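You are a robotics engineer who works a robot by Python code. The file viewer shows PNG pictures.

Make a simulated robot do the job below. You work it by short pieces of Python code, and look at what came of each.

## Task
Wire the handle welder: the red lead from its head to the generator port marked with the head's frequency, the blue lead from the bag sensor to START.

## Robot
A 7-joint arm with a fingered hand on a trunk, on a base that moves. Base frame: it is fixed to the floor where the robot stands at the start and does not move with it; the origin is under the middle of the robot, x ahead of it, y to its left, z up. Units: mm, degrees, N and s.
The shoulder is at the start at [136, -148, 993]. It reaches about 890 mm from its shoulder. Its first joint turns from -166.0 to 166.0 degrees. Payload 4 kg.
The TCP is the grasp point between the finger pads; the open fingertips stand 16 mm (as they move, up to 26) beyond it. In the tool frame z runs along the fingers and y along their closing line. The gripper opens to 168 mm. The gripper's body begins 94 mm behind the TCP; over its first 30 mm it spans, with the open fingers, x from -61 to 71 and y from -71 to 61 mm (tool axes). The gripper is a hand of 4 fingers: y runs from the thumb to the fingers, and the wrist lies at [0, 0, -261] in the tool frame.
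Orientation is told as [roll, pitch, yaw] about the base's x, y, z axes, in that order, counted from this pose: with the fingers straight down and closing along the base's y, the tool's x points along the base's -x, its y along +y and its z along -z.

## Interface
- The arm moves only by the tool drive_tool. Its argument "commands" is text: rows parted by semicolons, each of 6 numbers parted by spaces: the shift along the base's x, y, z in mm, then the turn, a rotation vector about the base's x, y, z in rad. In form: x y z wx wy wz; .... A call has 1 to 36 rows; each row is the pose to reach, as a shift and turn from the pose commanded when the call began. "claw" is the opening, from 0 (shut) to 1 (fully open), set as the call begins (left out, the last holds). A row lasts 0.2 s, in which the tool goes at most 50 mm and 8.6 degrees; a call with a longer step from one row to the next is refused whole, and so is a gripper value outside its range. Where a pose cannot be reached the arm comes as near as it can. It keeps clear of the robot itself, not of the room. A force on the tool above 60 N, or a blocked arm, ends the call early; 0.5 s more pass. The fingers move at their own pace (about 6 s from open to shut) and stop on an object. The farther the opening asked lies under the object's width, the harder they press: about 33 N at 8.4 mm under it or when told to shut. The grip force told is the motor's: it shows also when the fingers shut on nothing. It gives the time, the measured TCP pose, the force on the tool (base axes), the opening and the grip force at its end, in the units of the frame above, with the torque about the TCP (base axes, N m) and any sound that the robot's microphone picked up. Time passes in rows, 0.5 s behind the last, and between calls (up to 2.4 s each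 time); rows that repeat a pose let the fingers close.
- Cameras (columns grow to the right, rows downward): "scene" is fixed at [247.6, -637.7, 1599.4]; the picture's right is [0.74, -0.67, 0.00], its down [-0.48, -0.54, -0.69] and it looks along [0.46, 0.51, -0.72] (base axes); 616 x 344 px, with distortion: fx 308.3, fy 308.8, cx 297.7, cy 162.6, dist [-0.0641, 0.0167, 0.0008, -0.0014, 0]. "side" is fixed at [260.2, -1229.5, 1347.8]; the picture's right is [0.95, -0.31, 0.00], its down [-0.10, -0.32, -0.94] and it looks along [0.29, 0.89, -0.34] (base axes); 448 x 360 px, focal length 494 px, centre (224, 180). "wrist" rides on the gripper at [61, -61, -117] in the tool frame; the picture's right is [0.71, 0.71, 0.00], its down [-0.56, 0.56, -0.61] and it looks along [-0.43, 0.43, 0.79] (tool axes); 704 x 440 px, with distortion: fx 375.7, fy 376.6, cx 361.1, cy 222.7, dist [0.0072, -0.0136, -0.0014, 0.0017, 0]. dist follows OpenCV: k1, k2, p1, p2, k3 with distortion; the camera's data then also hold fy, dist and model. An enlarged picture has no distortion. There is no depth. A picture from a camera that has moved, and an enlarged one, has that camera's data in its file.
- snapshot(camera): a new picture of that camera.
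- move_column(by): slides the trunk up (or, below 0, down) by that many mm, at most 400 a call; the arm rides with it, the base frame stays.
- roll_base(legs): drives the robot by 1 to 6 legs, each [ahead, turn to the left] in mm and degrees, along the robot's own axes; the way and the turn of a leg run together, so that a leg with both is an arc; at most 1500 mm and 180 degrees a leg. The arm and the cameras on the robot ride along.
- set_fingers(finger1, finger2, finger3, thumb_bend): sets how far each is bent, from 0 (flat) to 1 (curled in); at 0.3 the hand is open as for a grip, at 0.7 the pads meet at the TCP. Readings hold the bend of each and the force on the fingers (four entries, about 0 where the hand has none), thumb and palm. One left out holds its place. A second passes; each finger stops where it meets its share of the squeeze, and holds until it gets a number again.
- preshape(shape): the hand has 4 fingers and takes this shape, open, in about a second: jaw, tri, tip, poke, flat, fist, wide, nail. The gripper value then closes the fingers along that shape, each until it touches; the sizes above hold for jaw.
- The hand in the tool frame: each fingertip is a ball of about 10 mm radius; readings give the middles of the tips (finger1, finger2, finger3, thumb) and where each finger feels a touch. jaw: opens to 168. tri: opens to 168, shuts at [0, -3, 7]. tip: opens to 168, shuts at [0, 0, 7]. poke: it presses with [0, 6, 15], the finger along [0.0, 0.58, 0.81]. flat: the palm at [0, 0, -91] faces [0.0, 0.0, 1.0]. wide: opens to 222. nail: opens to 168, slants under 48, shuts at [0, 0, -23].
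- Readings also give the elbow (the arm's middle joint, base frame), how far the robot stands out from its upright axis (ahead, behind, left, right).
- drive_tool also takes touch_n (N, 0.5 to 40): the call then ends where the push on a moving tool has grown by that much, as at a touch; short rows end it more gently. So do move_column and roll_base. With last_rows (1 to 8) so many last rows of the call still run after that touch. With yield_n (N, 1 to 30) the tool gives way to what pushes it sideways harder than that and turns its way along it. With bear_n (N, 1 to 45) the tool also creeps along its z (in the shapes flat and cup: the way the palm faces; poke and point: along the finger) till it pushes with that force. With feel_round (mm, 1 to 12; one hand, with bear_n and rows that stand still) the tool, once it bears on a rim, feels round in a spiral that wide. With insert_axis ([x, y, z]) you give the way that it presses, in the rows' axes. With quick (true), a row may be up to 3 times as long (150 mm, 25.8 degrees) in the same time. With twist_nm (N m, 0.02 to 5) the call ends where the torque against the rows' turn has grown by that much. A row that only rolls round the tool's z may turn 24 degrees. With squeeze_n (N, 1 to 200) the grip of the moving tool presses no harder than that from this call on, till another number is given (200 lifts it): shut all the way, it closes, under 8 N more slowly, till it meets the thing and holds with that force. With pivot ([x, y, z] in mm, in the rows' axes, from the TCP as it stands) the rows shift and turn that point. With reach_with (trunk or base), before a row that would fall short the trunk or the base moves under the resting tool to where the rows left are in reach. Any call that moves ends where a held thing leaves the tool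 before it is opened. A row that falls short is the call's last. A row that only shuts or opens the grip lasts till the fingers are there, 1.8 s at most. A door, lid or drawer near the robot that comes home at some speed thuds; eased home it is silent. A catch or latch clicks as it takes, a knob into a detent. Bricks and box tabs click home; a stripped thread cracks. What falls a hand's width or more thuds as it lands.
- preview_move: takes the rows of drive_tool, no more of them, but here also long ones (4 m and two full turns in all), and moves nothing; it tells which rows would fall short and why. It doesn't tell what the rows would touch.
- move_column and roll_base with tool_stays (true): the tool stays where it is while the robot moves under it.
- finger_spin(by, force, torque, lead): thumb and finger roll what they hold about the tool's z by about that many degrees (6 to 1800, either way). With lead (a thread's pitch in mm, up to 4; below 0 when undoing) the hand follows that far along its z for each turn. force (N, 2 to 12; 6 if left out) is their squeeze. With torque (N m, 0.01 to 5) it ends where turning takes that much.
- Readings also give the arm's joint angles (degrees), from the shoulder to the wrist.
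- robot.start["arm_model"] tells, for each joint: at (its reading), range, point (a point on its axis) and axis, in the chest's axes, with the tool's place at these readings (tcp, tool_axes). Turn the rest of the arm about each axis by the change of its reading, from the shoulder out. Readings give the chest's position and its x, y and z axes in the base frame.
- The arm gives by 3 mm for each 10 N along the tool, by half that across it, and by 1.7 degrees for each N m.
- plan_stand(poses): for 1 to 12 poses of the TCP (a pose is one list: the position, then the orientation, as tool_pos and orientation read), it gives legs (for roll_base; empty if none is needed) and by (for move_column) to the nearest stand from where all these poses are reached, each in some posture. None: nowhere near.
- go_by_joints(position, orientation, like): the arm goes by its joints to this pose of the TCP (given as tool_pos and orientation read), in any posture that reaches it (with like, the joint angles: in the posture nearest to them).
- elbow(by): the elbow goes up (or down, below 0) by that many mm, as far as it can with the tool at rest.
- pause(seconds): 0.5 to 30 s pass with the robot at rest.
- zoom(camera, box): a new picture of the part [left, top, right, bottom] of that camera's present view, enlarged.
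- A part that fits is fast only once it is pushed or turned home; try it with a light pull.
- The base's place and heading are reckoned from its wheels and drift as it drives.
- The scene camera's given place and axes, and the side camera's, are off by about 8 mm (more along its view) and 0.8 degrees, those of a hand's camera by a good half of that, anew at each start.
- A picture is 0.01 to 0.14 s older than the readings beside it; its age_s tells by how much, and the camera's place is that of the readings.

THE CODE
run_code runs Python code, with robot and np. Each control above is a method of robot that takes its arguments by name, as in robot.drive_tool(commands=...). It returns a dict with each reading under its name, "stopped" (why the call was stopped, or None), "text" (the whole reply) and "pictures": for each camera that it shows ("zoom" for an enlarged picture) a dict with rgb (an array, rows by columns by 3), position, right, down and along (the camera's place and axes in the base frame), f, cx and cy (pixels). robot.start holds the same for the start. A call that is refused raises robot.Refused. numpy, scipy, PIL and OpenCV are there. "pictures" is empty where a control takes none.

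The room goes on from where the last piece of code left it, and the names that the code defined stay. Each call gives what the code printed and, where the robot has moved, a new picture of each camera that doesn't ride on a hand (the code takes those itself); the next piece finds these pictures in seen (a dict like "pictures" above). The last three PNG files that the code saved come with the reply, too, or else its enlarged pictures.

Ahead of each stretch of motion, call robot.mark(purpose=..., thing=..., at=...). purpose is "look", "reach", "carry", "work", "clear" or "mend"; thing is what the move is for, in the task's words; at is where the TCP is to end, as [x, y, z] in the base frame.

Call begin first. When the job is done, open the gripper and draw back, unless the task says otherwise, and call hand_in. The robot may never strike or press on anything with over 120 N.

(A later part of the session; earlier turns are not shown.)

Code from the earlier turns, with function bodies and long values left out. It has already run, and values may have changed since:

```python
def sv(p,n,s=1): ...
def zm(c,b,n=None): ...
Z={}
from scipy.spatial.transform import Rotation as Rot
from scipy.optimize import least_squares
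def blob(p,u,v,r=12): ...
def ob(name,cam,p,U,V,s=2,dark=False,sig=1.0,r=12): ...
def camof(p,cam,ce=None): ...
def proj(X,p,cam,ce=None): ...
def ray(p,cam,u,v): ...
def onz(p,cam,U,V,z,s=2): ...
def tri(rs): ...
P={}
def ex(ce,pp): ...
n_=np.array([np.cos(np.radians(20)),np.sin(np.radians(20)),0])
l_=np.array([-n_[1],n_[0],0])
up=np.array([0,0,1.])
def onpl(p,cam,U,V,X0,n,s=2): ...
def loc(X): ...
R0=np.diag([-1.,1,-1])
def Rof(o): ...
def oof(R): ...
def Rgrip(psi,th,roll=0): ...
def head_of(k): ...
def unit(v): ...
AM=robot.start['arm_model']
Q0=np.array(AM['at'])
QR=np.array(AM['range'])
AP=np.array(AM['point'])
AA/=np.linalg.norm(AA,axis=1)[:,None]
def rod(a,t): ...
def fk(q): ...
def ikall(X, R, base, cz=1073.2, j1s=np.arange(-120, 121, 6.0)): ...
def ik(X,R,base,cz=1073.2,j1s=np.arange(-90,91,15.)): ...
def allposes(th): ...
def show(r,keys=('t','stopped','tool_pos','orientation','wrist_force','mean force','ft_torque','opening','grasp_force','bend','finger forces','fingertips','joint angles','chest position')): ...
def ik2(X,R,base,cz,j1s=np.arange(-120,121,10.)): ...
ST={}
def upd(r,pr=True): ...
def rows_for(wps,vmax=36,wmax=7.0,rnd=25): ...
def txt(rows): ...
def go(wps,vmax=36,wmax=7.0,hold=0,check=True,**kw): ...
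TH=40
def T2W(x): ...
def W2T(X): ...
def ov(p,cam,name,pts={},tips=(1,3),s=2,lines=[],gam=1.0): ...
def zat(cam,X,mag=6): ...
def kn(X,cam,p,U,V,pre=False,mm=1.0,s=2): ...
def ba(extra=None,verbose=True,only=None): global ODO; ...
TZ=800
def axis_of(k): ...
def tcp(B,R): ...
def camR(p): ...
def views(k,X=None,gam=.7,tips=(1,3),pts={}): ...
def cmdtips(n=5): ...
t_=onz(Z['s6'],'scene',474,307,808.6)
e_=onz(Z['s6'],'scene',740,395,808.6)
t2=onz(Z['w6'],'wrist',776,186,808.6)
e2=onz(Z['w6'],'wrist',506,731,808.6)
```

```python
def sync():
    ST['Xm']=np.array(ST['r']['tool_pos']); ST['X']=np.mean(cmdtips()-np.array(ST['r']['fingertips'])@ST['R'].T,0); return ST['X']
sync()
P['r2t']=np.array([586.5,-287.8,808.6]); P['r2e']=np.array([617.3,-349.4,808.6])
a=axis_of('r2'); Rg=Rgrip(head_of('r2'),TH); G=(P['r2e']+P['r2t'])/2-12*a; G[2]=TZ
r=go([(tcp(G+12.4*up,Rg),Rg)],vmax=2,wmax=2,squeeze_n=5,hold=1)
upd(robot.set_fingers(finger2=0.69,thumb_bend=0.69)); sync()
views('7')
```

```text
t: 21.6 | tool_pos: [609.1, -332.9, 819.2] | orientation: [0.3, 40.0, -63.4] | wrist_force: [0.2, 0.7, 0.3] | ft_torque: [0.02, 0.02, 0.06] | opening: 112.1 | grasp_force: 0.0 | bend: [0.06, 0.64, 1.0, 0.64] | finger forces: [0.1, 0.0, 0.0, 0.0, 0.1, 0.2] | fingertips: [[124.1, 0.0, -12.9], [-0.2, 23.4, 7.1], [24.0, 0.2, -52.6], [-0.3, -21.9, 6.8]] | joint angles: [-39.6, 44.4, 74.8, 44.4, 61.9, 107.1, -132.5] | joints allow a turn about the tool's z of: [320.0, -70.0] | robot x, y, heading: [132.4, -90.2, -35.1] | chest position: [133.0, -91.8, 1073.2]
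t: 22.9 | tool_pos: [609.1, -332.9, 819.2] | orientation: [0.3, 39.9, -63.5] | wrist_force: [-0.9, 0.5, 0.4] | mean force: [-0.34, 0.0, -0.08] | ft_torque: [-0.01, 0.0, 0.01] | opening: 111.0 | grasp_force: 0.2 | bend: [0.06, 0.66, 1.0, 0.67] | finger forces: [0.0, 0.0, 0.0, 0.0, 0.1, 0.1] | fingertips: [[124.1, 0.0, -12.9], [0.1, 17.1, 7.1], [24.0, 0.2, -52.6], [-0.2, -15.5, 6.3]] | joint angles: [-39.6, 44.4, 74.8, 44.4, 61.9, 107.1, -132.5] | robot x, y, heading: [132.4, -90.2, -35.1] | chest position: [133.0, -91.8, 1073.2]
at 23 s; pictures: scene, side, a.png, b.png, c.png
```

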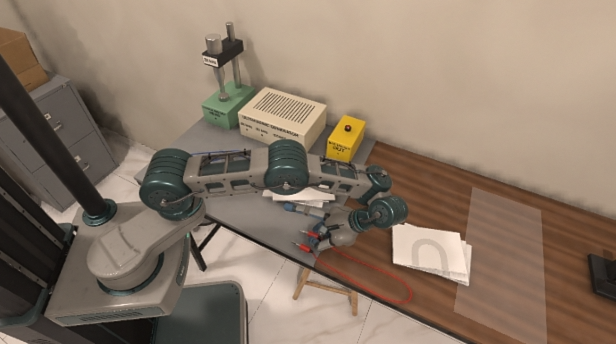

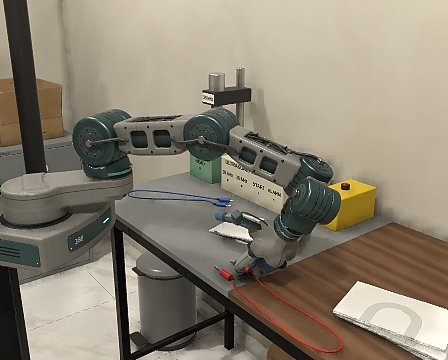

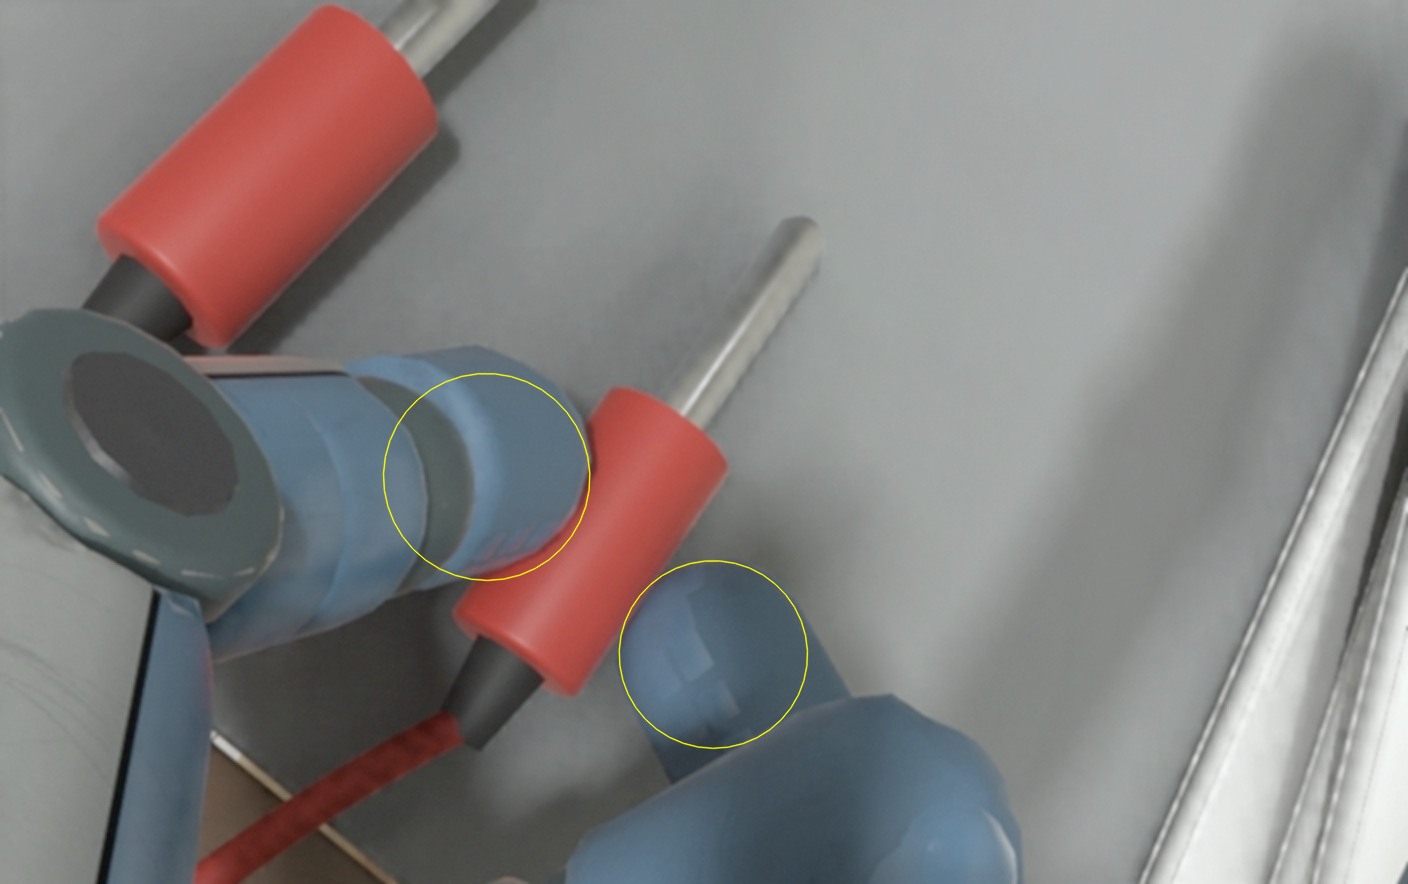

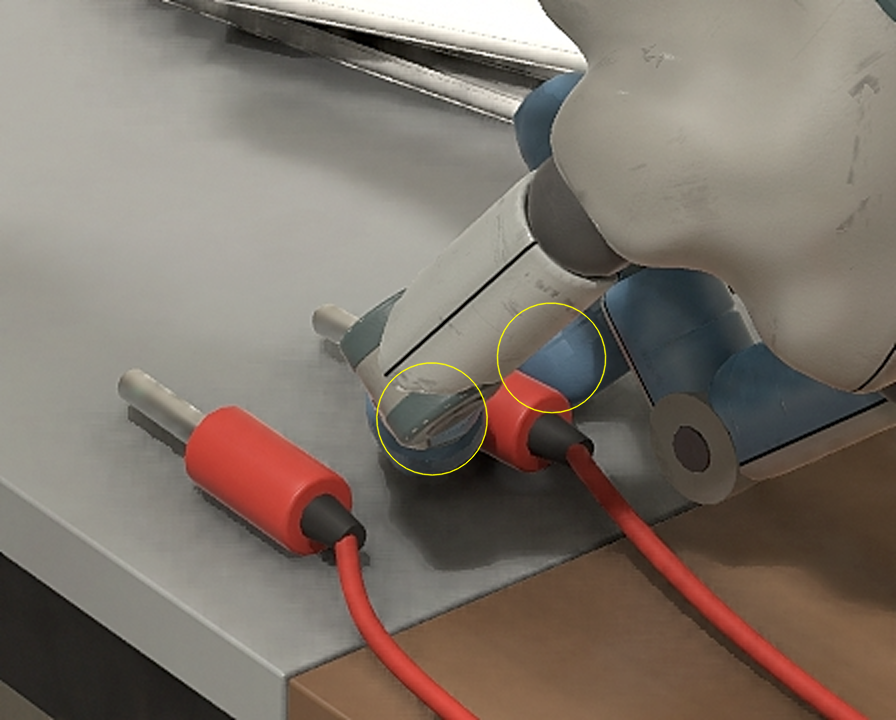

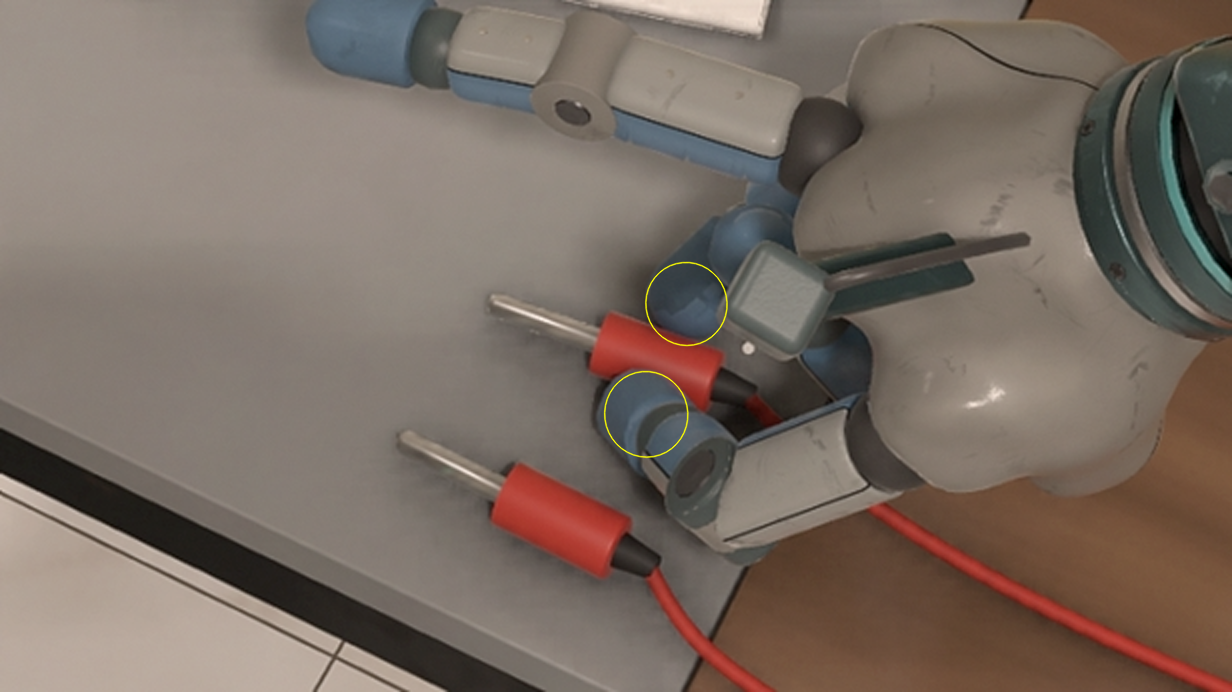

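```python
upd(robot.drive_tool(commands=txt([-.6*up]*5))); print(sync())
views('8')
```

```text
t: 24.5 | tool_pos: [609.4, -333.2, 819.3] | orientation: [0.4, 40.0, -63.4] | wrist_force: [0.3, -0.2, 3.3] | mean force: [-0.85, -0.64, 3.08] | ft_torque: [0.03, -0.01, -0.02] | opening: 111.0 | grasp_force: 3.1 | bend: [0.06, 0.66, 1.0, 0.69] | finger forces: [0.0, 4.3, 0.1, 0.1, 2.4, 0.0] | fingertips: [[124.1, 0.0, -12.9], [-0.1, 17.2, 9.3], [24.0, 0.2, -52.6], [-0.6, -12.9, 7.2]] | touch: [-, [-2.8, 13.3, 13.7], -, [-1.9, -5.6, 9.0]] | joint angles: [-39.5, 44.3, 74.9, 44.3, 61.9, 107.2, -132.4] | joints allow a turn about the tool's z of: [320.0, -70.0] | robot x, y, heading: [132.4, -90.2, -35.1] | chest position: [132.9, -91.8, 1073.2]
[ 609.43 -333.51  817.77]
at 24 s; pictures: scene, side, a.png, b.png, c.png
```

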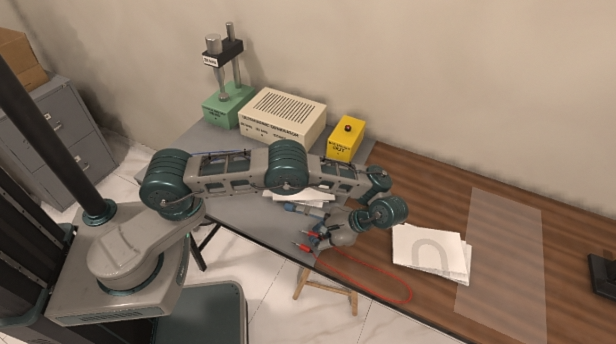

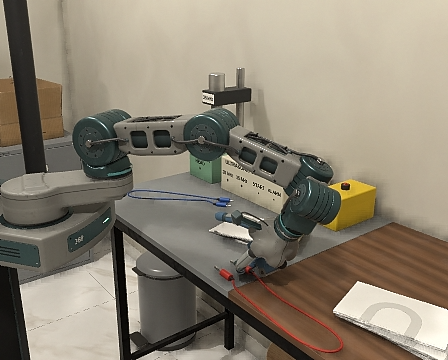

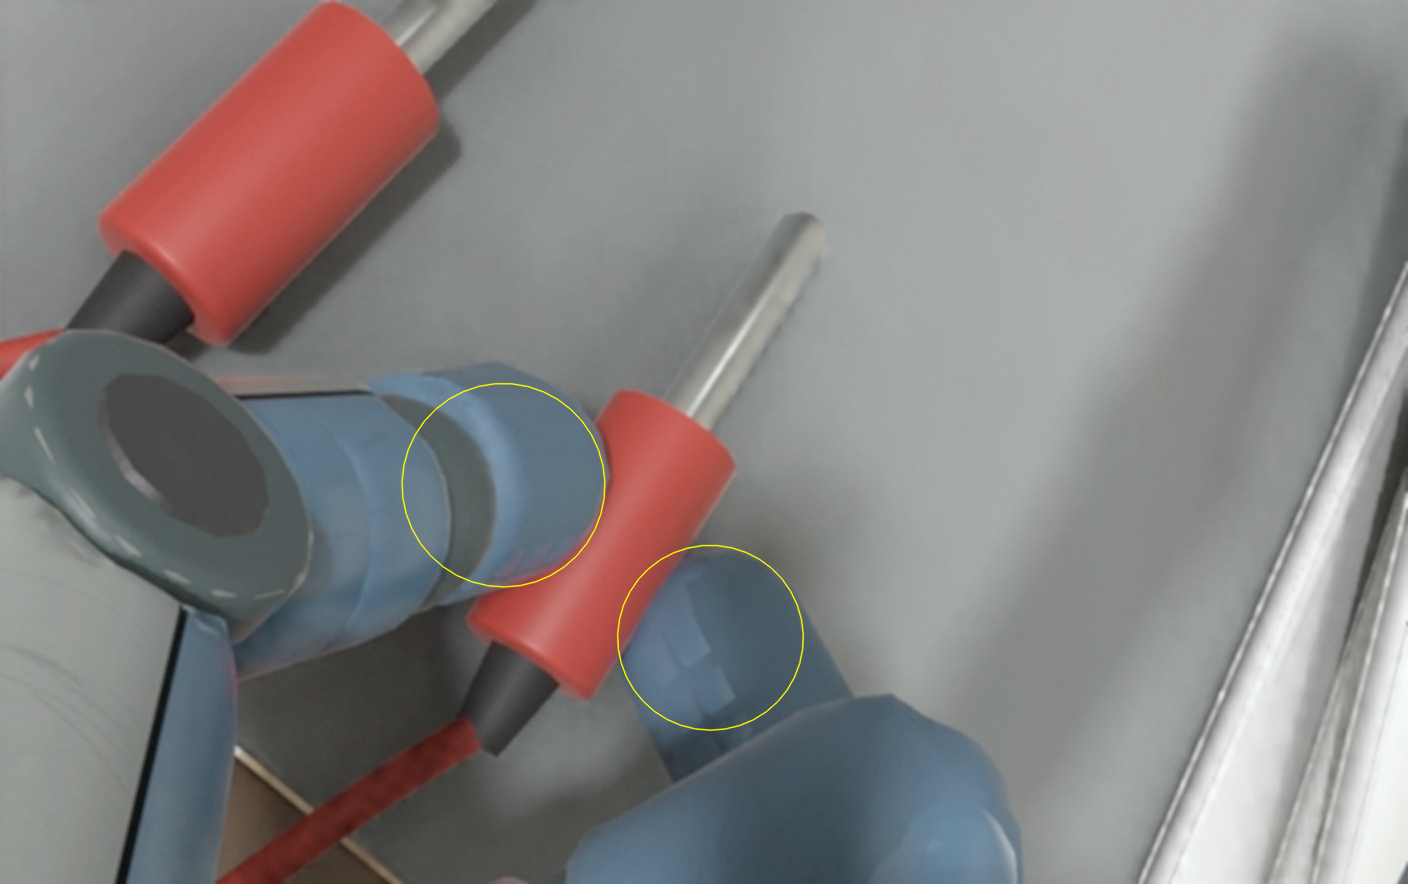

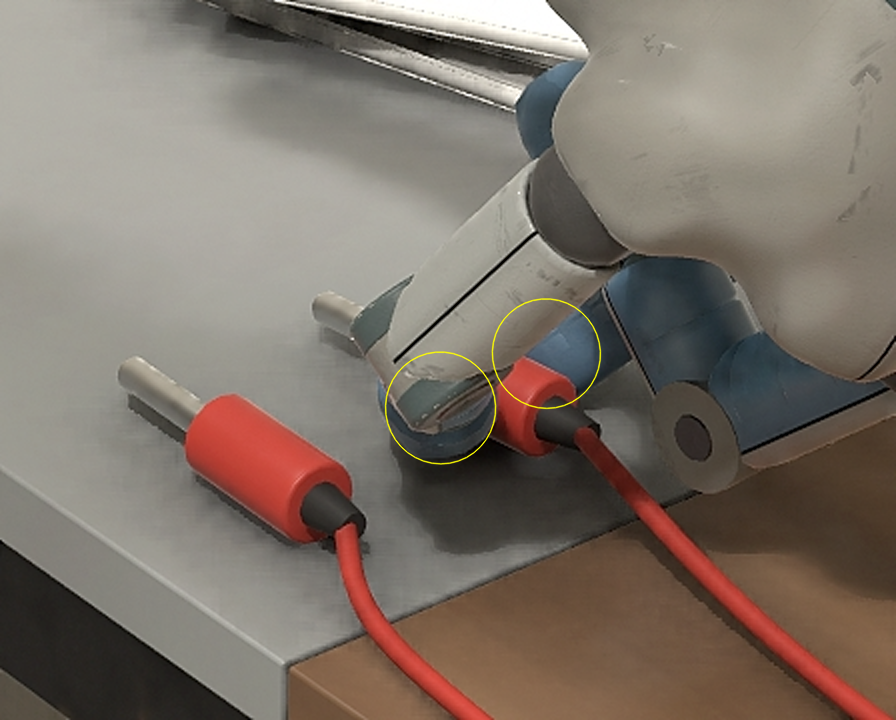

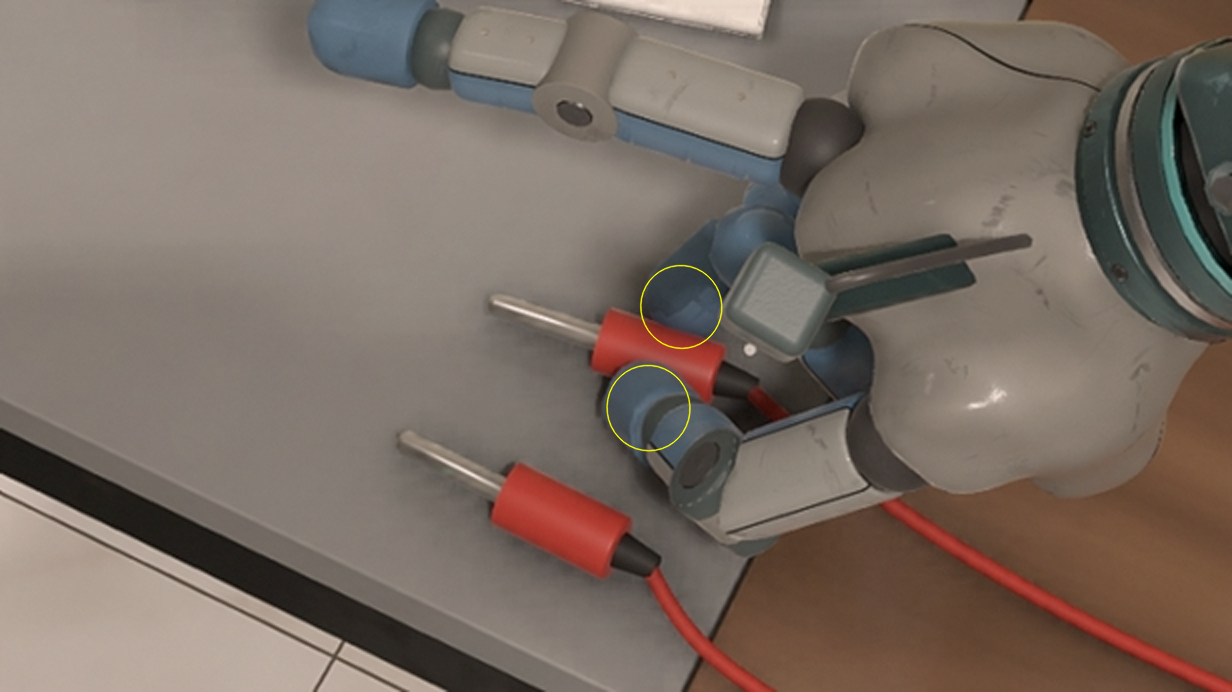

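```python
robot.mark(purpose='carry',thing='red lead plug to the 35 kHz port',at=[float(x) for x in P['k35']-65*n_+5*up])
r=upd(robot.drive_tool(commands=txt([up*d for d in (1.5,4,8,14,22,30,37,42,45)]))); print(sync())
views('9')
```

```text
t: 26.6 | tool_pos: [609.3, -333.4, 863.1] | orientation: [0.3, 40.0, -63.4] | wrist_force: [-0.5, -0.5, 0.4] | ft_torque: [-0.01, -0.02, -0.03] | opening: 110.9 | grasp_force: 2.3 | bend: [0.06, 0.65, 1.0, 0.7] | finger forces: [0.0, 2.4, 0.1, 0.0, 2.4, 0.1] | fingertips: [[124.1, 0.0, -12.9], [-0.2, 17.4, 8.7], [24.0, 0.2, -52.6], [0.2, -10.5, 7.6]] | touch: [-, [-1.5, 10.2, 10.4], -, [-2.3, -3.9, 9.4]] | joint angles: [-38.2, 42.8, 65.7, 52.1, 58.4, 107.8, -128.7] | joints allow a turn about the tool's z of: [320.0, -70.0] | robot x, y, heading: [132.4, -90.2, -35.1] | chest position: [132.9, -91.8, 1073.2]
[ 609.53 -333.55  862.62]
at 27 s; pictures: scene, side, a.png, b.png, c.png
```

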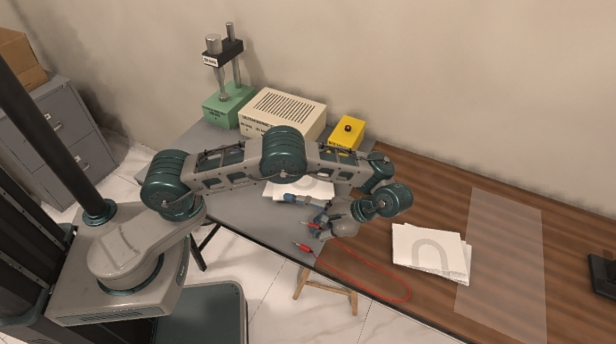

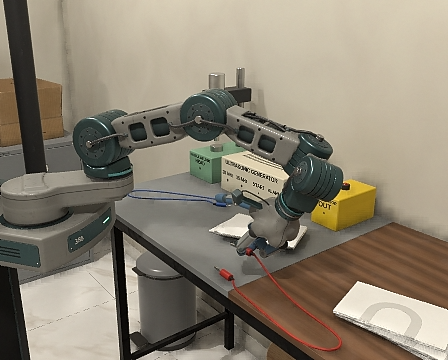

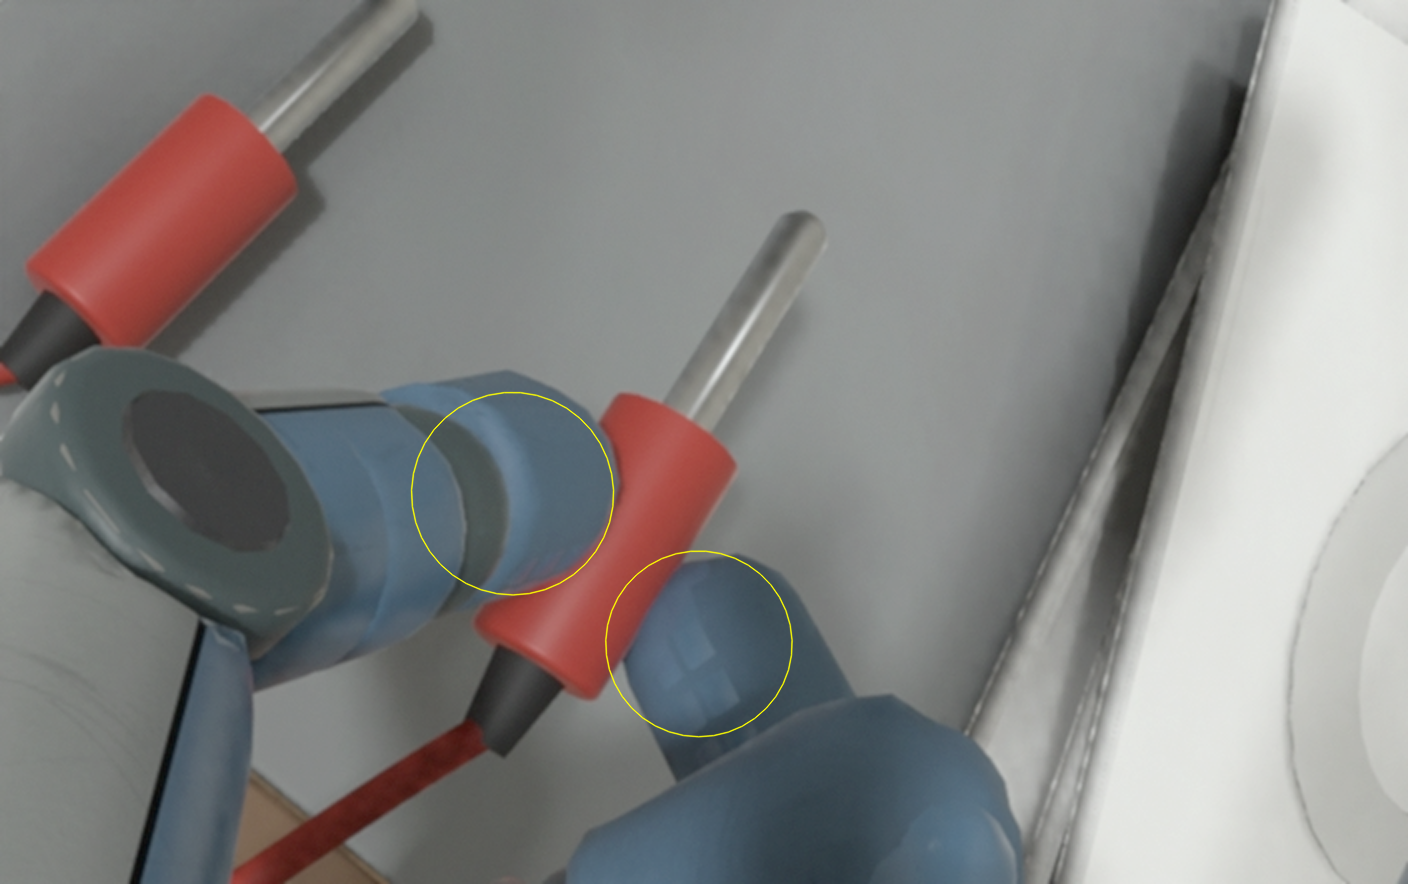

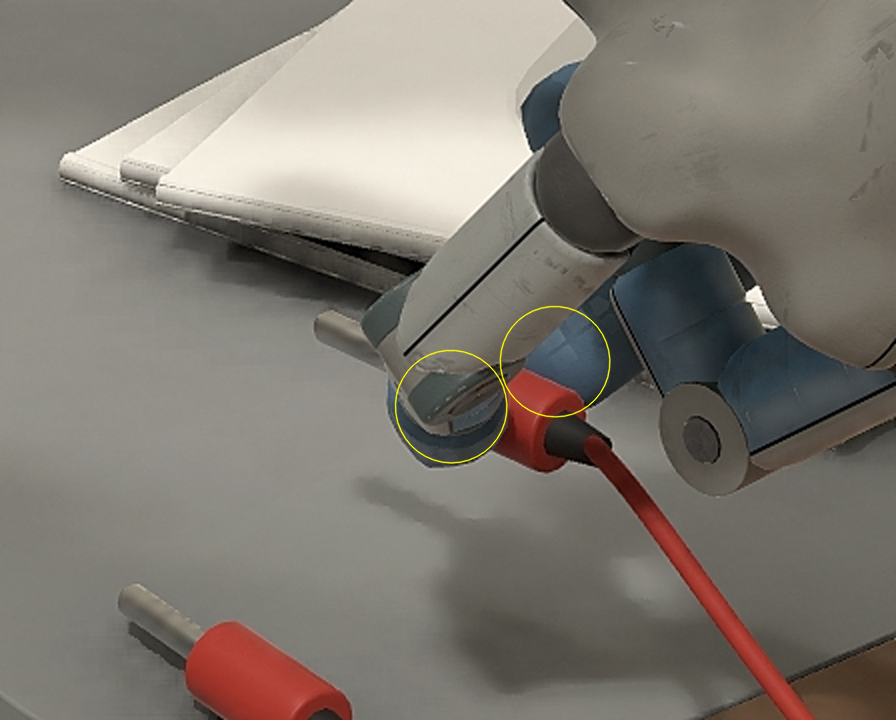

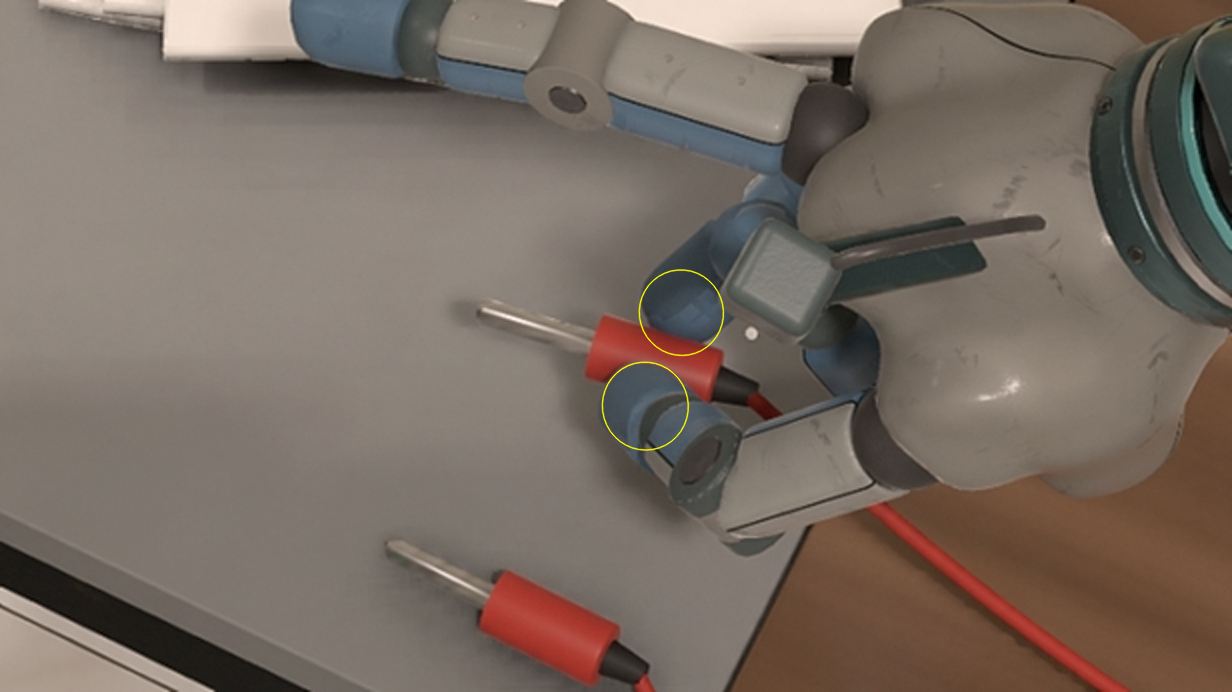

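```python
CT=np.array([61.3,-61.3,-116.8]); al=unit(np.array([-.4345,.4345,.789])); rt=unit(np.array([1.,1,0])); CRt=np.stack([rt,np.cross(al,rt),al],1)
def fixw(p,X=None,R=None):
    X=p.get('X',ST['X']) if X is None else X; R=p.get('R',ST['R']) if R is None else R
    q=dict(p); M=R@CRt; q.update(position=X+R@CT,right=M[:,0],down=M[:,1],along=M[:,2],rawpos=p.get('rawpos',p['position'])); return q
def views(k,X=None,gam=.7,tips=(1,3),pts={}):
    X=T2W([15,0,20]) if X is None else X
    Z['w'+k]=fixw(zm('wrist',[220,70,572,290])); Z['d'+k]=zat('side',X,6); Z['s'+k]=zat('scene',X,6)
    for c in 'wds': Z[c+k]['X']=ST['X'].copy(); Z[c+k]['R']=ST['R'].copy()
    ov(Z['w'+k],'wrist','a.png',pts,tips,gam=gam); ov(Z['d'+k],'side','b.png',pts,tips,gam=.85); ov(Z['s'+k],'scene','c.png',pts,tips,gam=.85)
Z['w9']=fixw(Z['w9'])
CN={'w':'wrist','d':'side','s':'scene'}
def tr(k,**kw):
    X,e=tri([ray(Z[c+k],CN[c],U/2,V/2) for c,(U,V) in kw.items()]); print(X,e,'tool',W2T(X),'loc',loc(X)); return X
tp=tr('9',w=(810,218),d=(316,323),s=(478,308)); en=tr('9',w=(486,738),d=(600,448),s=(756,394))
def hp(d): return np.degrees(np.arctan2(d[1],d[0])),np.degrees(np.arcsin(d[2]/np.linalg.norm(d))),np.linalg.norm(d)
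print(hp(tp-en))
tipT=W2T(tp); axT=unit(W2T(tp)-W2T(en))
def L(k,n=0,l=0,z=0): return P[k]+n*n_+l*l_+z*up
def align(R,axT,d=None):
    d=n_ if d is None else d; a=R@axT; v=np.cross(a,d); return Rot.from_rotvec(unit(v)*np.arctan2(np.linalg.norm(v),a@d)).as_matrix()@R
Ri=align(Rgrip(20,TH),axT); Xi=L('k35',-14)-Ri@tipT
wps=[(L('k35',-175,-180,35),Rgrip(62,TH)),(Xi-12*n_-25*l_+8*up,Rgrip(22,TH)),(Xi,Ri)]
print(Xi,oof(Ri),len(rows_for(wps,26,6)))
r=go(wps,26,6)
if r: print(sync()); views('10',pts={'k35':P['k35']})
```

```text
[ 588.49 -286.44  852.43] [0.94, 0.22, 1.11] tool [32.93  2.06 40.95] loc [-283.31 -300.54   11.83]
[ 621.16 -346.54  851.26] [1.32, 0.51, 0.81] tool [-20.19   4.6   -2.09] loc [-273.16 -368.2    10.67]
(np.float64(118.53358491429759), np.float64(0.9765924137684737), np.float64(68.41826978439721))
[689.24  74.28 851.68] [   0.02   39.02 -162.11] 20
NOT MOVED would fall short: row 5, 6, 7, 8, 9, 10, 11, 12, 13, 14, 15, 16, 17, 18, 19, 20 (row 5: joint 6 at its end (1 is at the shoulder); short by 19.0 mm and 5.0 degrees; another posture of the arm reaches the last pose; with reach_with the robot looks for a place from which the rows are in reach)
fingertips at the last pose, as now bent (base frame): [[773.0, 101.0, 940.0], [700.0, 59.0, 845.0], [676.0, 70.0, 907.0], [690.0, 86.0, 846.0]]
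at 27 s; pictures: scene, side
```

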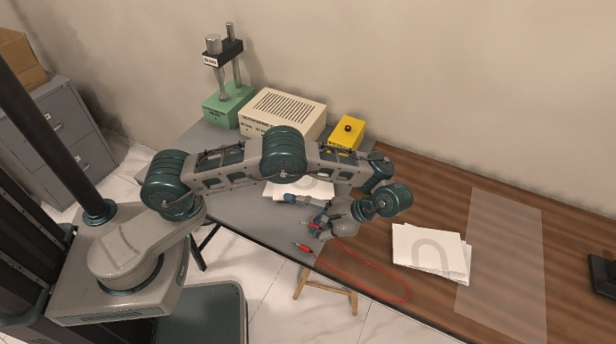

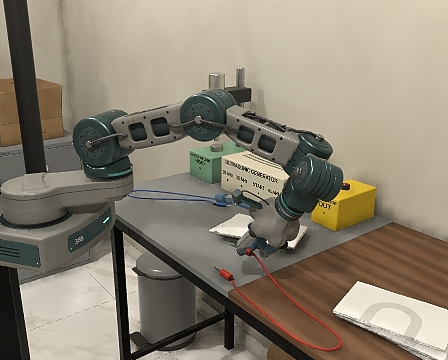

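```python
def basenow():
    r=ST['r']; c=np.array(r['chest position']); return c,np.array(r['chest axes']).T
def fkw(q):
    c,Rb=basenow(); p,R=fk(q); return c+Rb@p,Rb@R
qn=np.array(ST['r']['joint angles']); print(fkw(qn)[0],oof(fkw(qn)[1]),ST['X'])
def ikw(X,R,j1,seed):
    def f(x):
        p,r=fkw(np.r_[j1,x]); return np.r_[p-X,200*Rot.from_matrix(r@R.T).as_rotvec()]
    s=least_squares(f,seed[1:],method='lm'); return np.r_[j1,s.x],s.cost
def jrows(wps,qg,vmax=26,wmax=6,lead=1.0):
    rows=rows_for(wps,vmax,wmax); qn=np.array(ST['r']['joint angles']); q=qn.copy(); out=[]
    d=np.r_[0,np.cumsum(np.linalg.norm(np.diff(np.vstack([[0,0,0],rows[:,:3]]),axis=0),axis=1))][1:]; d/=d[-1]
    R00=fkw(qn)[1]
    for s,rw in zip(d,rows):
        s=1-(1-s)**lead; qq=qn+(qg-qn)*s
        f=lambda x: fkw(np.r_[qq[0],x,qq[4:]])[0]-ST['X']-rw[:3]
        q=np.r_[qq[0],least_squares(f,q[1:4]).x,qq[4:]]; R=fkw(q)[1]
        out.append((np.r_[rw[:3],Rot.from_matrix(R@R00.T).as_rotvec()],q,R))
    out[-1]=(rows[-1],q,R)
    return out
for j1 in (-38,-20,0):
    qg,c=ikw(Xi,Ri,j1,np.array([0,-50,40,110,0,0,90.])); o=jrows(wps,qg)
    rr=np.array([x[0] for x in o]); st=[np.degrees((Rot.from_rotvec(b[3:])*Rot.from_rotvec(a[3:]).inv()).magnitude()) for a,b in zip(rr,rr[1:])]
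    print(j1,qg,c,max(st)); print(robot.preview_move(commands=txt(rr))['text'][:300])
    for x in o[::3]: print('   ',x[1],oof(x[2]))
```

```text
[ 611.21 -332.12  863.15] [  0.34  39.86 -63.27] [ 609.53 -333.55  862.62]
-38 [-38.   -39.78  17.16 145.02  16.03 -17.87 114.68] 4.2534000413787186e-26 15.404931769779669
every row is in reach
fingertips at the last pose, as now bent (base frame): [[773.0, 101.0, 940.0], [700.0, 59.0, 845.0], [676.0, 70.0, 907.0], [690.0, 86.0, 846.0]]
    [ -38.2    41.08   64.5    54.14   57.77  105.94 -125.11] [ -3.83  39.15 -65.67]
    [-38.17  19.88  52.6   74.06  51.79  88.18 -90.71] [-29.74  20.44 -73.03]
    [-38.14  -4.03  39.2   96.98  45.08  68.3  -52.2 ] [-32.83  -8.14 -67.27]
    [-38.11 -23.63  25.06 118.23  38.35  48.34 -13.55] [-12.17 -27.83 -73.5 ]
    [-38.07 -36.16  13.89 135.2   30.64  25.46  30.76] [ 21.52 -17.51 -99.87]
    [-38.03 -39.76  11.16 143.72  22.82   2.26  75.69] [  27.2    16.99 -124.57]
    [-38.   -39.8   16.41 145.09  16.56 -16.31 111.66] [   3.27   38.32 -158.28]
-20 [-20.   -66.18  22.26 135.89  20.53 -11.56 121.13] 9.026935358542913e-26 15.519109481900804
every row is in reach
fingertips at the last pose, as now bent (base frame): [[773.0, 101.0, 940.0], [700.0, 59.0, 845.0], [676.0, 70.0, 907.0], [690.0, 86.0, 846.0]]
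    [ -37.93   40.77   64.52   54.19   57.84  106.04 -125.01] [ -3.94  39.27 -65.87]
    [-35.36  16.17  53.01  73.92  52.49  89.17 -89.7 ] [-30.73  20.58 -74.32]
    [-32.48 -12.42  40.48  95.54  46.5   70.28 -50.18] [-33.79  -8.99 -68.08]
    [-29.59 -36.95  27.72 114.93  40.48  51.33 -10.49] [-12.27 -29.39 -74.07]
    [-26.28 -54.61  18.31 129.6   33.59  29.6   34.99] [  22.45  -18.61 -100.64]
    [-22.92 -62.76  16.48 136.08  26.6    7.56  81.1 ] [  27.83   16.66 -124.75]
    [-20.23 -65.95  21.55 136.07  21.   -10.08 118.03] [   3.34   38.31 -158.28]
0 [  0.   -88.84  29.38 122.09  21.64  -4.46 120.97] 8.170473809860829e-26 15.502842670818774
every row is in reach
fingertips at the last pose, as now bent (base frame): [[773.0, 101.0, 940.0], [700.0, 59.0, 845.0], [676.0, 70.0, 907.0], [690.0, 86.0, 846.0]]
    [ -37.64   40.43   64.55   54.26   57.86  106.14 -125.01] [ -3.94  39.43 -65.88]
    [-32.24  12.12  53.42  73.77  52.66  90.28 -89.73] [-31.24  21.58 -74.22]
    [-26.19 -21.05  41.59  93.73  46.85  72.51 -50.23] [-34.44  -7.93 -67.01]
    [-20.13 -49.37  30.14 110.31  41.01  54.68 -10.57] [-12.98 -28.55 -72.74]
    [-13.17 -70.49  23.   121.26  34.32  34.25  34.88] [  21.55  -18.36 -100.05]
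    [ -6.12 -82.25  23.   124.54  27.53  13.52  80.97] [  27.28   16.34 -124.91]
    [ -0.47 -88.38  28.66 122.44  22.1   -3.07 117.87] [   3.31   38.25 -158.3 ]
at 27 s; pictures: scene, side
```

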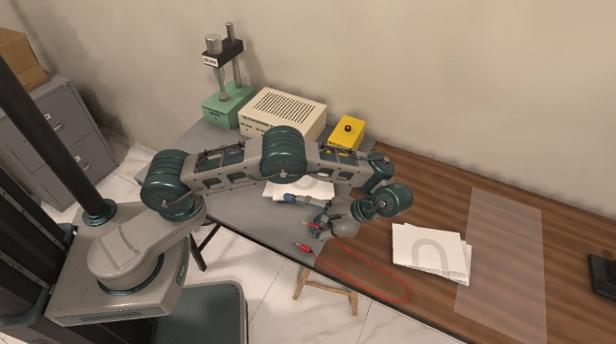

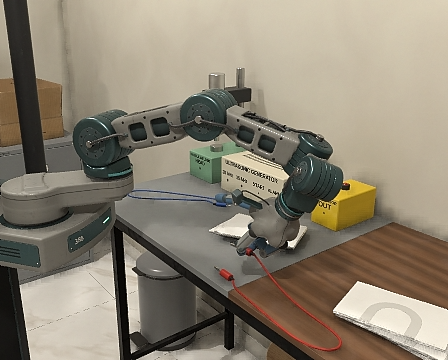

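```python
X0=ST['X'].copy(); W1=L('k35',-175,-180,35)
for fr in (0.1,0.3,0.5):
  for psi,th,ro in [(85,40,0),(70,40,0),(100,25,0),(85,28,0),(90,40,-15),(100,30,-12),(80,30,-10)]:
    wp=[(X0+(W1-X0)*fr+8*up,Rgrip(psi,th,ro)),(W1,Rgrip(55,TH)),(Xi-12*n_-25*l_+8*up,Rgrip(22,TH)),(Xi,Ri)]
    rr=rows_for(wp,26,6); print(fr,psi,th,ro,len(rr),robot.preview_move(commands=txt(rr))['text'].split('\n')[0][:170])
```

```text
0.1 85 40 0 23 would fall short: row 6, 7, 8, 9, 10, 11, 12, 13, 14, 15, 16, 17, 18, 19, 20, 21, 22, 23 (row 6: joint 6 at its end (1 is at the shoulder); short by 5.0 mm and 5.0 degree
0.1 70 40 0 25 would fall short: row 6, 7, 8, 9, 10, 11, 12, 13, 14, 15, 16, 17, 18, 19, 20, 21, 22, 23, 24, 25 (row 6: joint 6 at its end (1 is at the shoulder); short by 4.0 mm and 6.
0.1 100 25 0 22 would fall short: row 8, 9, 10, 11, 12, 13, 14, 15, 16, 17, 18, 19, 20, 21, 22 (row 8: joint 5, 6 at its end (1 is at the shoulder); short by 10.0 mm and 3.0 degrees; ano
0.1 85 28 0 23 would fall short: row 9, 10, 11, 12, 13, 14, 15, 16, 17, 18, 19, 20, 21, 22, 23 (row 9: joint 5, 6 at its end (1 is at the shoulder); short by 19.0 mm and 4.0 degrees; an
0.1 90 40 -15 23 would fall short: row 5, 6, 7, 8, 9, 10, 11, 12, 13, 14, 15, 16, 17, 18, 19, 20, 21, 22, 23 (row 5: joint 5, 6 at its end (1 is at the shoulder); short by 6.0 mm and 7.0 
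0.1 100 30 -12 22 would fall short: row 6, 7, 8, 9, 10, 11, 12, 13, 14, 15, 16, 17, 18, 19, 20, 21, 22 (row 6: joint 5, 6 at its end (1 is at the shoulder); short by 12.0 mm and 4.0 degree
0.1 80 30 -10 24 would fall short: row 7, 8, 9, 10, 11, 12, 13, 14, 15, 16, 17, 18, 19, 20, 21, 22, 23, 24 (row 7: joint 5, 6 at its end (1 is at the shoulder); short by 3.0 mm and 4.0 de
0.3 85 40 0 21 would fall short: row 5, 6, 7, 8, 9, 10, 11, 12, 13, 14, 15, 16, 17, 18, 19, 20, 21 (row 5: joint 5, 6 at its end (1 is at the shoulder); short by 6.0 mm and 3.0 degrees;
0.3 70 40 0 24 would fall short: row 6, 7, 8, 9, 10, 11, 12, 13, 14, 15, 16, 17, 18, 19, 20, 21, 22, 23, 24 (row 6: joint 5, 6 at its end (1 is at the shoulder); short by 10.0 mm and 7.
0.3 100 25 0 22 would fall short: row 8, 9, 10, 11, 12, 13, 14, 15, 16, 17, 18, 19, 20, 21, 22 (row 8: joint 5, 6 at its end (1 is at the shoulder); short by 11.0 mm and 4.0 degrees; ano
0.3 85 28 0 22 would fall short: row 9, 10, 11, 12, 13, 14, 15, 16, 17, 18, 19, 20, 21, 22 (row 9: joint 5, 6 at its end (1 is at the shoulder); short by 28.0 mm and 7.0 degrees; anothe
0.3 90 40 -15 22 would fall short: row 4, 5, 6, 7, 8, 9, 10, 11, 12, 13, 14, 15, 16, 17, 18, 19, 20, 21, 22 (row 4: joint 5, 6 at its end (1 is at the shoulder); short by 5.0 mm and 3.0 d
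0.3 100 30 -12 22 would fall short: row 6, 7, 8, 9, 10, 11, 12, 13, 14, 15, 16, 17, 18, 19, 20, 21, 22 (row 6: joint 5, 6 at its end (1 is at the shoulder); short by 20.0 mm and 6.0 degree
0.3 80 30 -10 23 would fall short: row 7, 8, 9, 10, 11, 12, 13, 14, 15, 16, 17, 18, 19, 20, 21, 22, 23 (row 7: joint 5, 6 at its end (1 is at the shoulder); short by 10.0 mm and 6.0 degre
0.5 85 40 0 21 would fall short: row 5, 6, 7, 8, 9, 10, 11, 12, 13, 14, 15, 16, 17, 18, 19, 20, 21 (row 5: joint 6 at its end (1 is at the shoulder); short by 15.0 mm and 5.0 degrees; a
0.5 70 40 0 22 would fall short: row 5, 6, 7, 8, 9, 10, 11, 12, 13, 14, 15, 16, 17, 18, 19, 20, 21, 22 (row 5: joint 5, 6 at its end (1 is at the shoulder); short by 7.0 mm and 3.0 degr
0.5 100 25 0 23 would fall short: row 9, 10, 11, 12, 13, 14, 15, 16, 17, 18, 19, 20, 21, 22, 23 (row 9: joint 5, 6 at its end (1 is at the shoulder); short by 15.0 mm and 7.0 degrees; an
0.5 85 28 0 22 would fall short: row 8, 9, 10, 11, 12, 13, 14, 15, 16, 17, 18, 19, 20, 21, 22 (row 8: joint 5, 6 at its end (1 is at the shoulder); short by 11.0 mm and 3.0 degrees; ano
0.5 90 40 -15 22 would fall short: row 4, 5, 6, 7, 8, 9, 10, 11, 12, 13, 14, 15, 16, 17, 18, 19, 20, 21, 22 (row 4: joint 6 at its end (1 is at the shoulder); short by 12.0 mm and 4.0 deg
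0.5 100 30 -12 22 would fall short: row 5, 6, 7, 8, 9, 10, 11, 12, 13, 14, 15, 16, 17, 18, 19, 20, 21, 22 (row 5: joint 5, 6 at its end (1 is at the shoulder); short by 12.0 mm and 3.0 deg
0.5 80 30 -10 22 would fall short: row 6, 7, 8, 9, 10, 11, 12, 13, 14, 15, 16, 17, 18, 19, 20, 21, 22 (row 6: joint 5, 6 at its end (1 is at the shoulder); short by 9.0 mm and 3.0 degrees
at 27 s; pictures: scene, side
```

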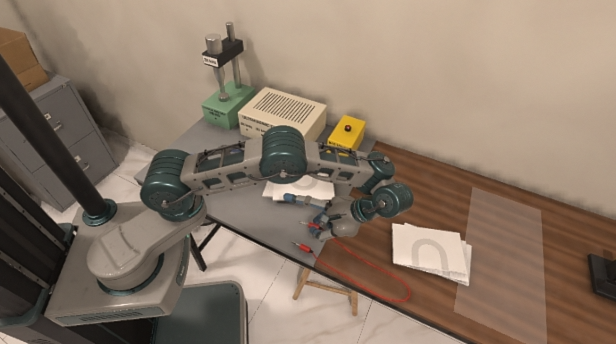

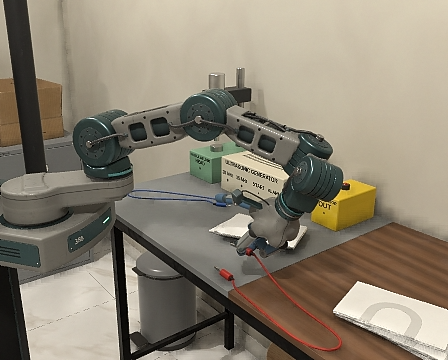

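```python
def jac(q):
    c,Rb=basenow(); R=Rb.copy(); t=c.copy(); ax=[];pt=[]
    for i in range(7):
        ax.append(R@AA[i]); pt.append(t+R@AP[i]); Ri=rod(AA[i],np.radians(q[i]-Q0[i])); t=t+R@(AP[i]-Ri@AP[i]); R=R@Ri
    p=t+R@np.array(AM['tcp']); ax=np.array(ax); pt=np.array(pt)
    return p,R@R0,np.vstack([np.cross(ax,p-pt).T*np.pi/180,ax.T]),pt
def topt(rows,qg,wo=.5,wp=.5,wv=np.array([3,1,1,1,1,1,1.]),wa=3):
    qn=np.array(ST['r']['joint angles']); N=len(rows); p0,R00=fkw(qn)
    Q=qn+(qg-qn)*np.linspace(0,1,N+1)[1:,None]; Rd=[Rot.from_rotvec(r[3:]).as_matrix()@R00 for r in rows]
    D1=np.eye(N)-np.eye(N,k=-1); D2=np.vstack([D1@D1,D1[-1:]]); A1=np.kron(D1,np.diag(wv)); A2=np.kron(D2,wa*np.eye(7))
    for it in range(40):
        A=np.zeros((6*N,7*N)); b=np.zeros(6*N)
        for i in range(N):
            p,R,J,_=jac(Q[i]); W=np.r_[[wp]*3,[wo]*3]*(30 if i==N-1 else 3 if i>=N-4 else 1)
            A[6*i:6*i+6,7*i:7*i+7]=J*W[:,None]; b[6*i:6*i+6]=W*np.r_[p0+rows[i][:3]-p,np.degrees(Rot.from_matrix(Rd[i]@R.T).as_rotvec())]
        x=(Q-qn).ravel(); ex_=(np.clip(Q,QR[:,0]+6,QR[:,1]-6)-Q).ravel(); A3=np.diag(3.*(ex_!=0))
        dx=np.linalg.lstsq(np.vstack([A,A1,A2,A3]),np.r_[b,-A1@x,-A2@x,3*ex_],rcond=None)[0].reshape(N,7); Q+=dx*min(1,10/np.abs(dx).max())
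    out=np.array([np.r_[fkw(q)[0]-p0,Rot.from_matrix(fkw(q)[1]@R00.T).as_rotvec()] for q in Q]); out[-1]=rows[-1]
    return out,Q
def steps(rr):
    rr=np.vstack([np.zeros(6),rr]); return max(np.linalg.norm(np.diff(rr[:,:3],axis=0),axis=1)),max(np.degrees((Rot.from_rotvec(b[3:])*Rot.from_rotvec(a[3:]).inv()).magnitude()) for a,b in zip(rr,rr[1:]))
nom=rows_for(wps,22,5); C={}
for wo,w1 in [(.6,1),(.6,4),(.35,4),(.35,10),(.2,10)]:
    rr,Q=topt(nom,qg,wo=wo,wv=np.array([w1,1,1,1,1,1,1.])); C[wo,w1]=rr,Q
    dev=max(np.degrees((Rot.from_rotvec(b[3:])*Rot.from_rotvec(a[3:]).inv()).magnitude()) for a,b in zip(rr,nom))
    print(wo,w1,len(rr),steps(rr),dev,Q[-1],robot.preview_move(commands=txt(rr))['text'].split('\n')[0][:190])
```

```text
0.6 1 23 (np.float64(22.83000317454152), np.float64(10.82670654393262)) 35.63312016377378 [-31.65 -49.45  18.75 141.67  17.58 -15.11 117.07] would fall short: row 22 (row 22: the arm would meet the robot's body; short by 9.0 mm and 2.0 degrees; another posture of the arm reaches the last pose; with reach_with the robot looks for 
0.6 4 23 (np.float64(22.84218434993506), np.float64(11.082708543907168)) 36.46426455229522 [-32.87 -47.52  18.39 142.21  17.15 -15.46 116.45] would fall short: row 21 (row 21: the arm would meet the robot's body; short by 9.0 mm and 2.0 degrees; another posture of the arm reaches the last pose; with reach_with the robot looks for 
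0.35 4 23 (np.float64(22.419630993929786), np.float64(10.304752779505026)) 46.23378392986486 [-34.69 -44.25  17.74 142.79  16.02 -15.48 114.94] every row is in reach
0.35 10 23 (np.float64(22.499106668151537), np.float64(10.441653623422713)) 46.79218194680887 [-36.79 -40.84  17.19 143.57  15.25 -15.92 113.77] every row is in reach
0.2 10 23 (np.float64(22.42517801193862), np.float64(9.794319839523304)) 57.073354222482656 [-37.83 -38.34  16.57 143.25  13.8  -14.45 111.86] every row is in reach
at 27 s; pictures: scene, side
```

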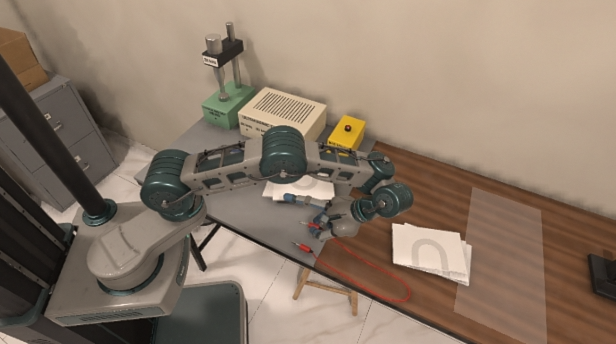

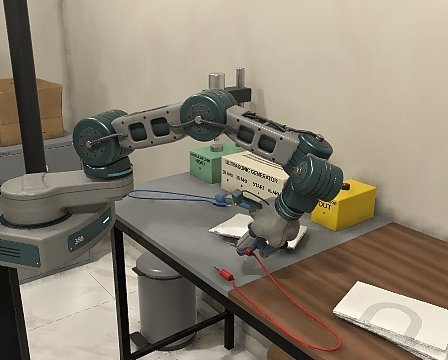

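```python
qn=np.array(ST['r']['joint angles']); p0,R00=fkw(qn); q=qn.copy()
for j5 in np.arange(58,-60,-12):
    def f(x):
        p,r=fkw(np.r_[x[:4],j5,x[4:]]); return np.r_[p-p0,200*Rot.from_matrix(r@R00.T).as_rotvec()]
    s=least_squares(f,np.r_[q[:4],q[5:]]); q=np.r_[s.x[:4],j5,s.x[4:]]; print(q,round(s.cost,2),jac(q)[3][3])
for fr,psi in [(.3,105),(.6,95)]:
  Xg=X0+(W1-X0)*fr+20*up; Rg_=Rgrip(psi,TH)
  for j1 in (10,25):
    qg,c=ikw(Xg,Rg_,j1,np.array([0,0,45,100,-30,60,-30.])); print(fr,j1,qg,c)
    for s in (.25,.5,.75): p,R=fkw(qn+(qg-qn)*s); print('    ',p-p0-(Xg-p0)*s,oof(R))
```

```text
[ -38.44   43.14   65.74   51.97   58.    107.81 -128.37] 0.0 [ 542.42 -279.86 1148.38]
[ -45.43   52.77   67.55   47.03   46.    108.82 -118.23] 0.0 [ 533.96 -270.11 1140.34]
[ -52.12   61.93   71.2    38.94   34.    111.63 -107.89] 0.0 [ 524.42 -261.91 1123.88]
[-58.37  70.44  79.96  21.45  22.   119.08 -97.04] 0.0 [ 514.02 -255.41 1083.72]
[-50.42  61.92 102.07 -21.75  10.   138.47 -83.77] 80.87 [ 512.86 -264.06  983.39]
[-60.8   72.1   72.94  33.2   -2.   110.83 -74.97] 934.51 [ 511.45 -244.23 1115.98]
[-42.49  53.33  50.86  74.33 -14.    87.58 -62.05] 1022.3 [ 503.47 -268.09 1211.08]
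[-29.05  40.25  45.23  85.86 -26.    79.74 -50.36] 650.06 [ 492.8  -297.33 1232.57]
[-18.23  29.4   45.1   88.3  -38.    76.87 -38.7 ] 309.54 [ 486.32 -327.69 1233.06]
[ -9.89  20.56  47.82  85.8  -50.    76.38 -26.59] 116.94 [ 484.08 -354.18 1222.87]
0.3 10 [ 10.    -8.09  44.94  90.24 -64.82  64.16   3.19] 8.31990187100614e-25
     [-17.61 -64.69 -19.74] [-13.51  36.25 -66.4 ]
     [ -4.1  -95.18 -43.2 ] [-14.34  29.44 -66.38]
     [ 13.25 -69.23 -45.59] [ -6.78  28.72 -68.76]
0.3 25 [ 25.   -28.25  50.83  79.68 -72.29  62.59  15.78] 2.5836658640683683e-26
     [ -5.72 -75.88 -25.45] [-13.91  34.54 -66.15]
     [  18.59 -110.57  -52.09] [-13.66  26.26 -65.87]
     [ 35.06 -78.36 -52.19] [ -5.07  26.21 -68.53]
0.6 10 [ 10.   -14.19  35.8  105.22 -55.48  50.89   4.92] 1.129191917285221e-27
     [-22.42 -78.12 -21.14] [-15.75  33.62 -67.59]
     [  -6.57 -114.79  -48.04] [-15.36  24.6  -68.27]
     [ 13.81 -82.63 -52.2 ] [ -5.67  24.54 -73.39]
0.6 25 [ 25.   -34.79  40.46  96.7  -58.47  49.44  13.58] 3.296283230816814e-26
     [-11.63 -88.19 -25.5 ] [-16.05  32.05 -67.39]
     [  13.48 -129.39  -54.59] [-14.7   21.79 -67.89]
     [ 32.77 -92.31 -57.1 ] [ -4.1   22.42 -73.24]
at 27 s; pictures: none, as the robot has not moved
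```

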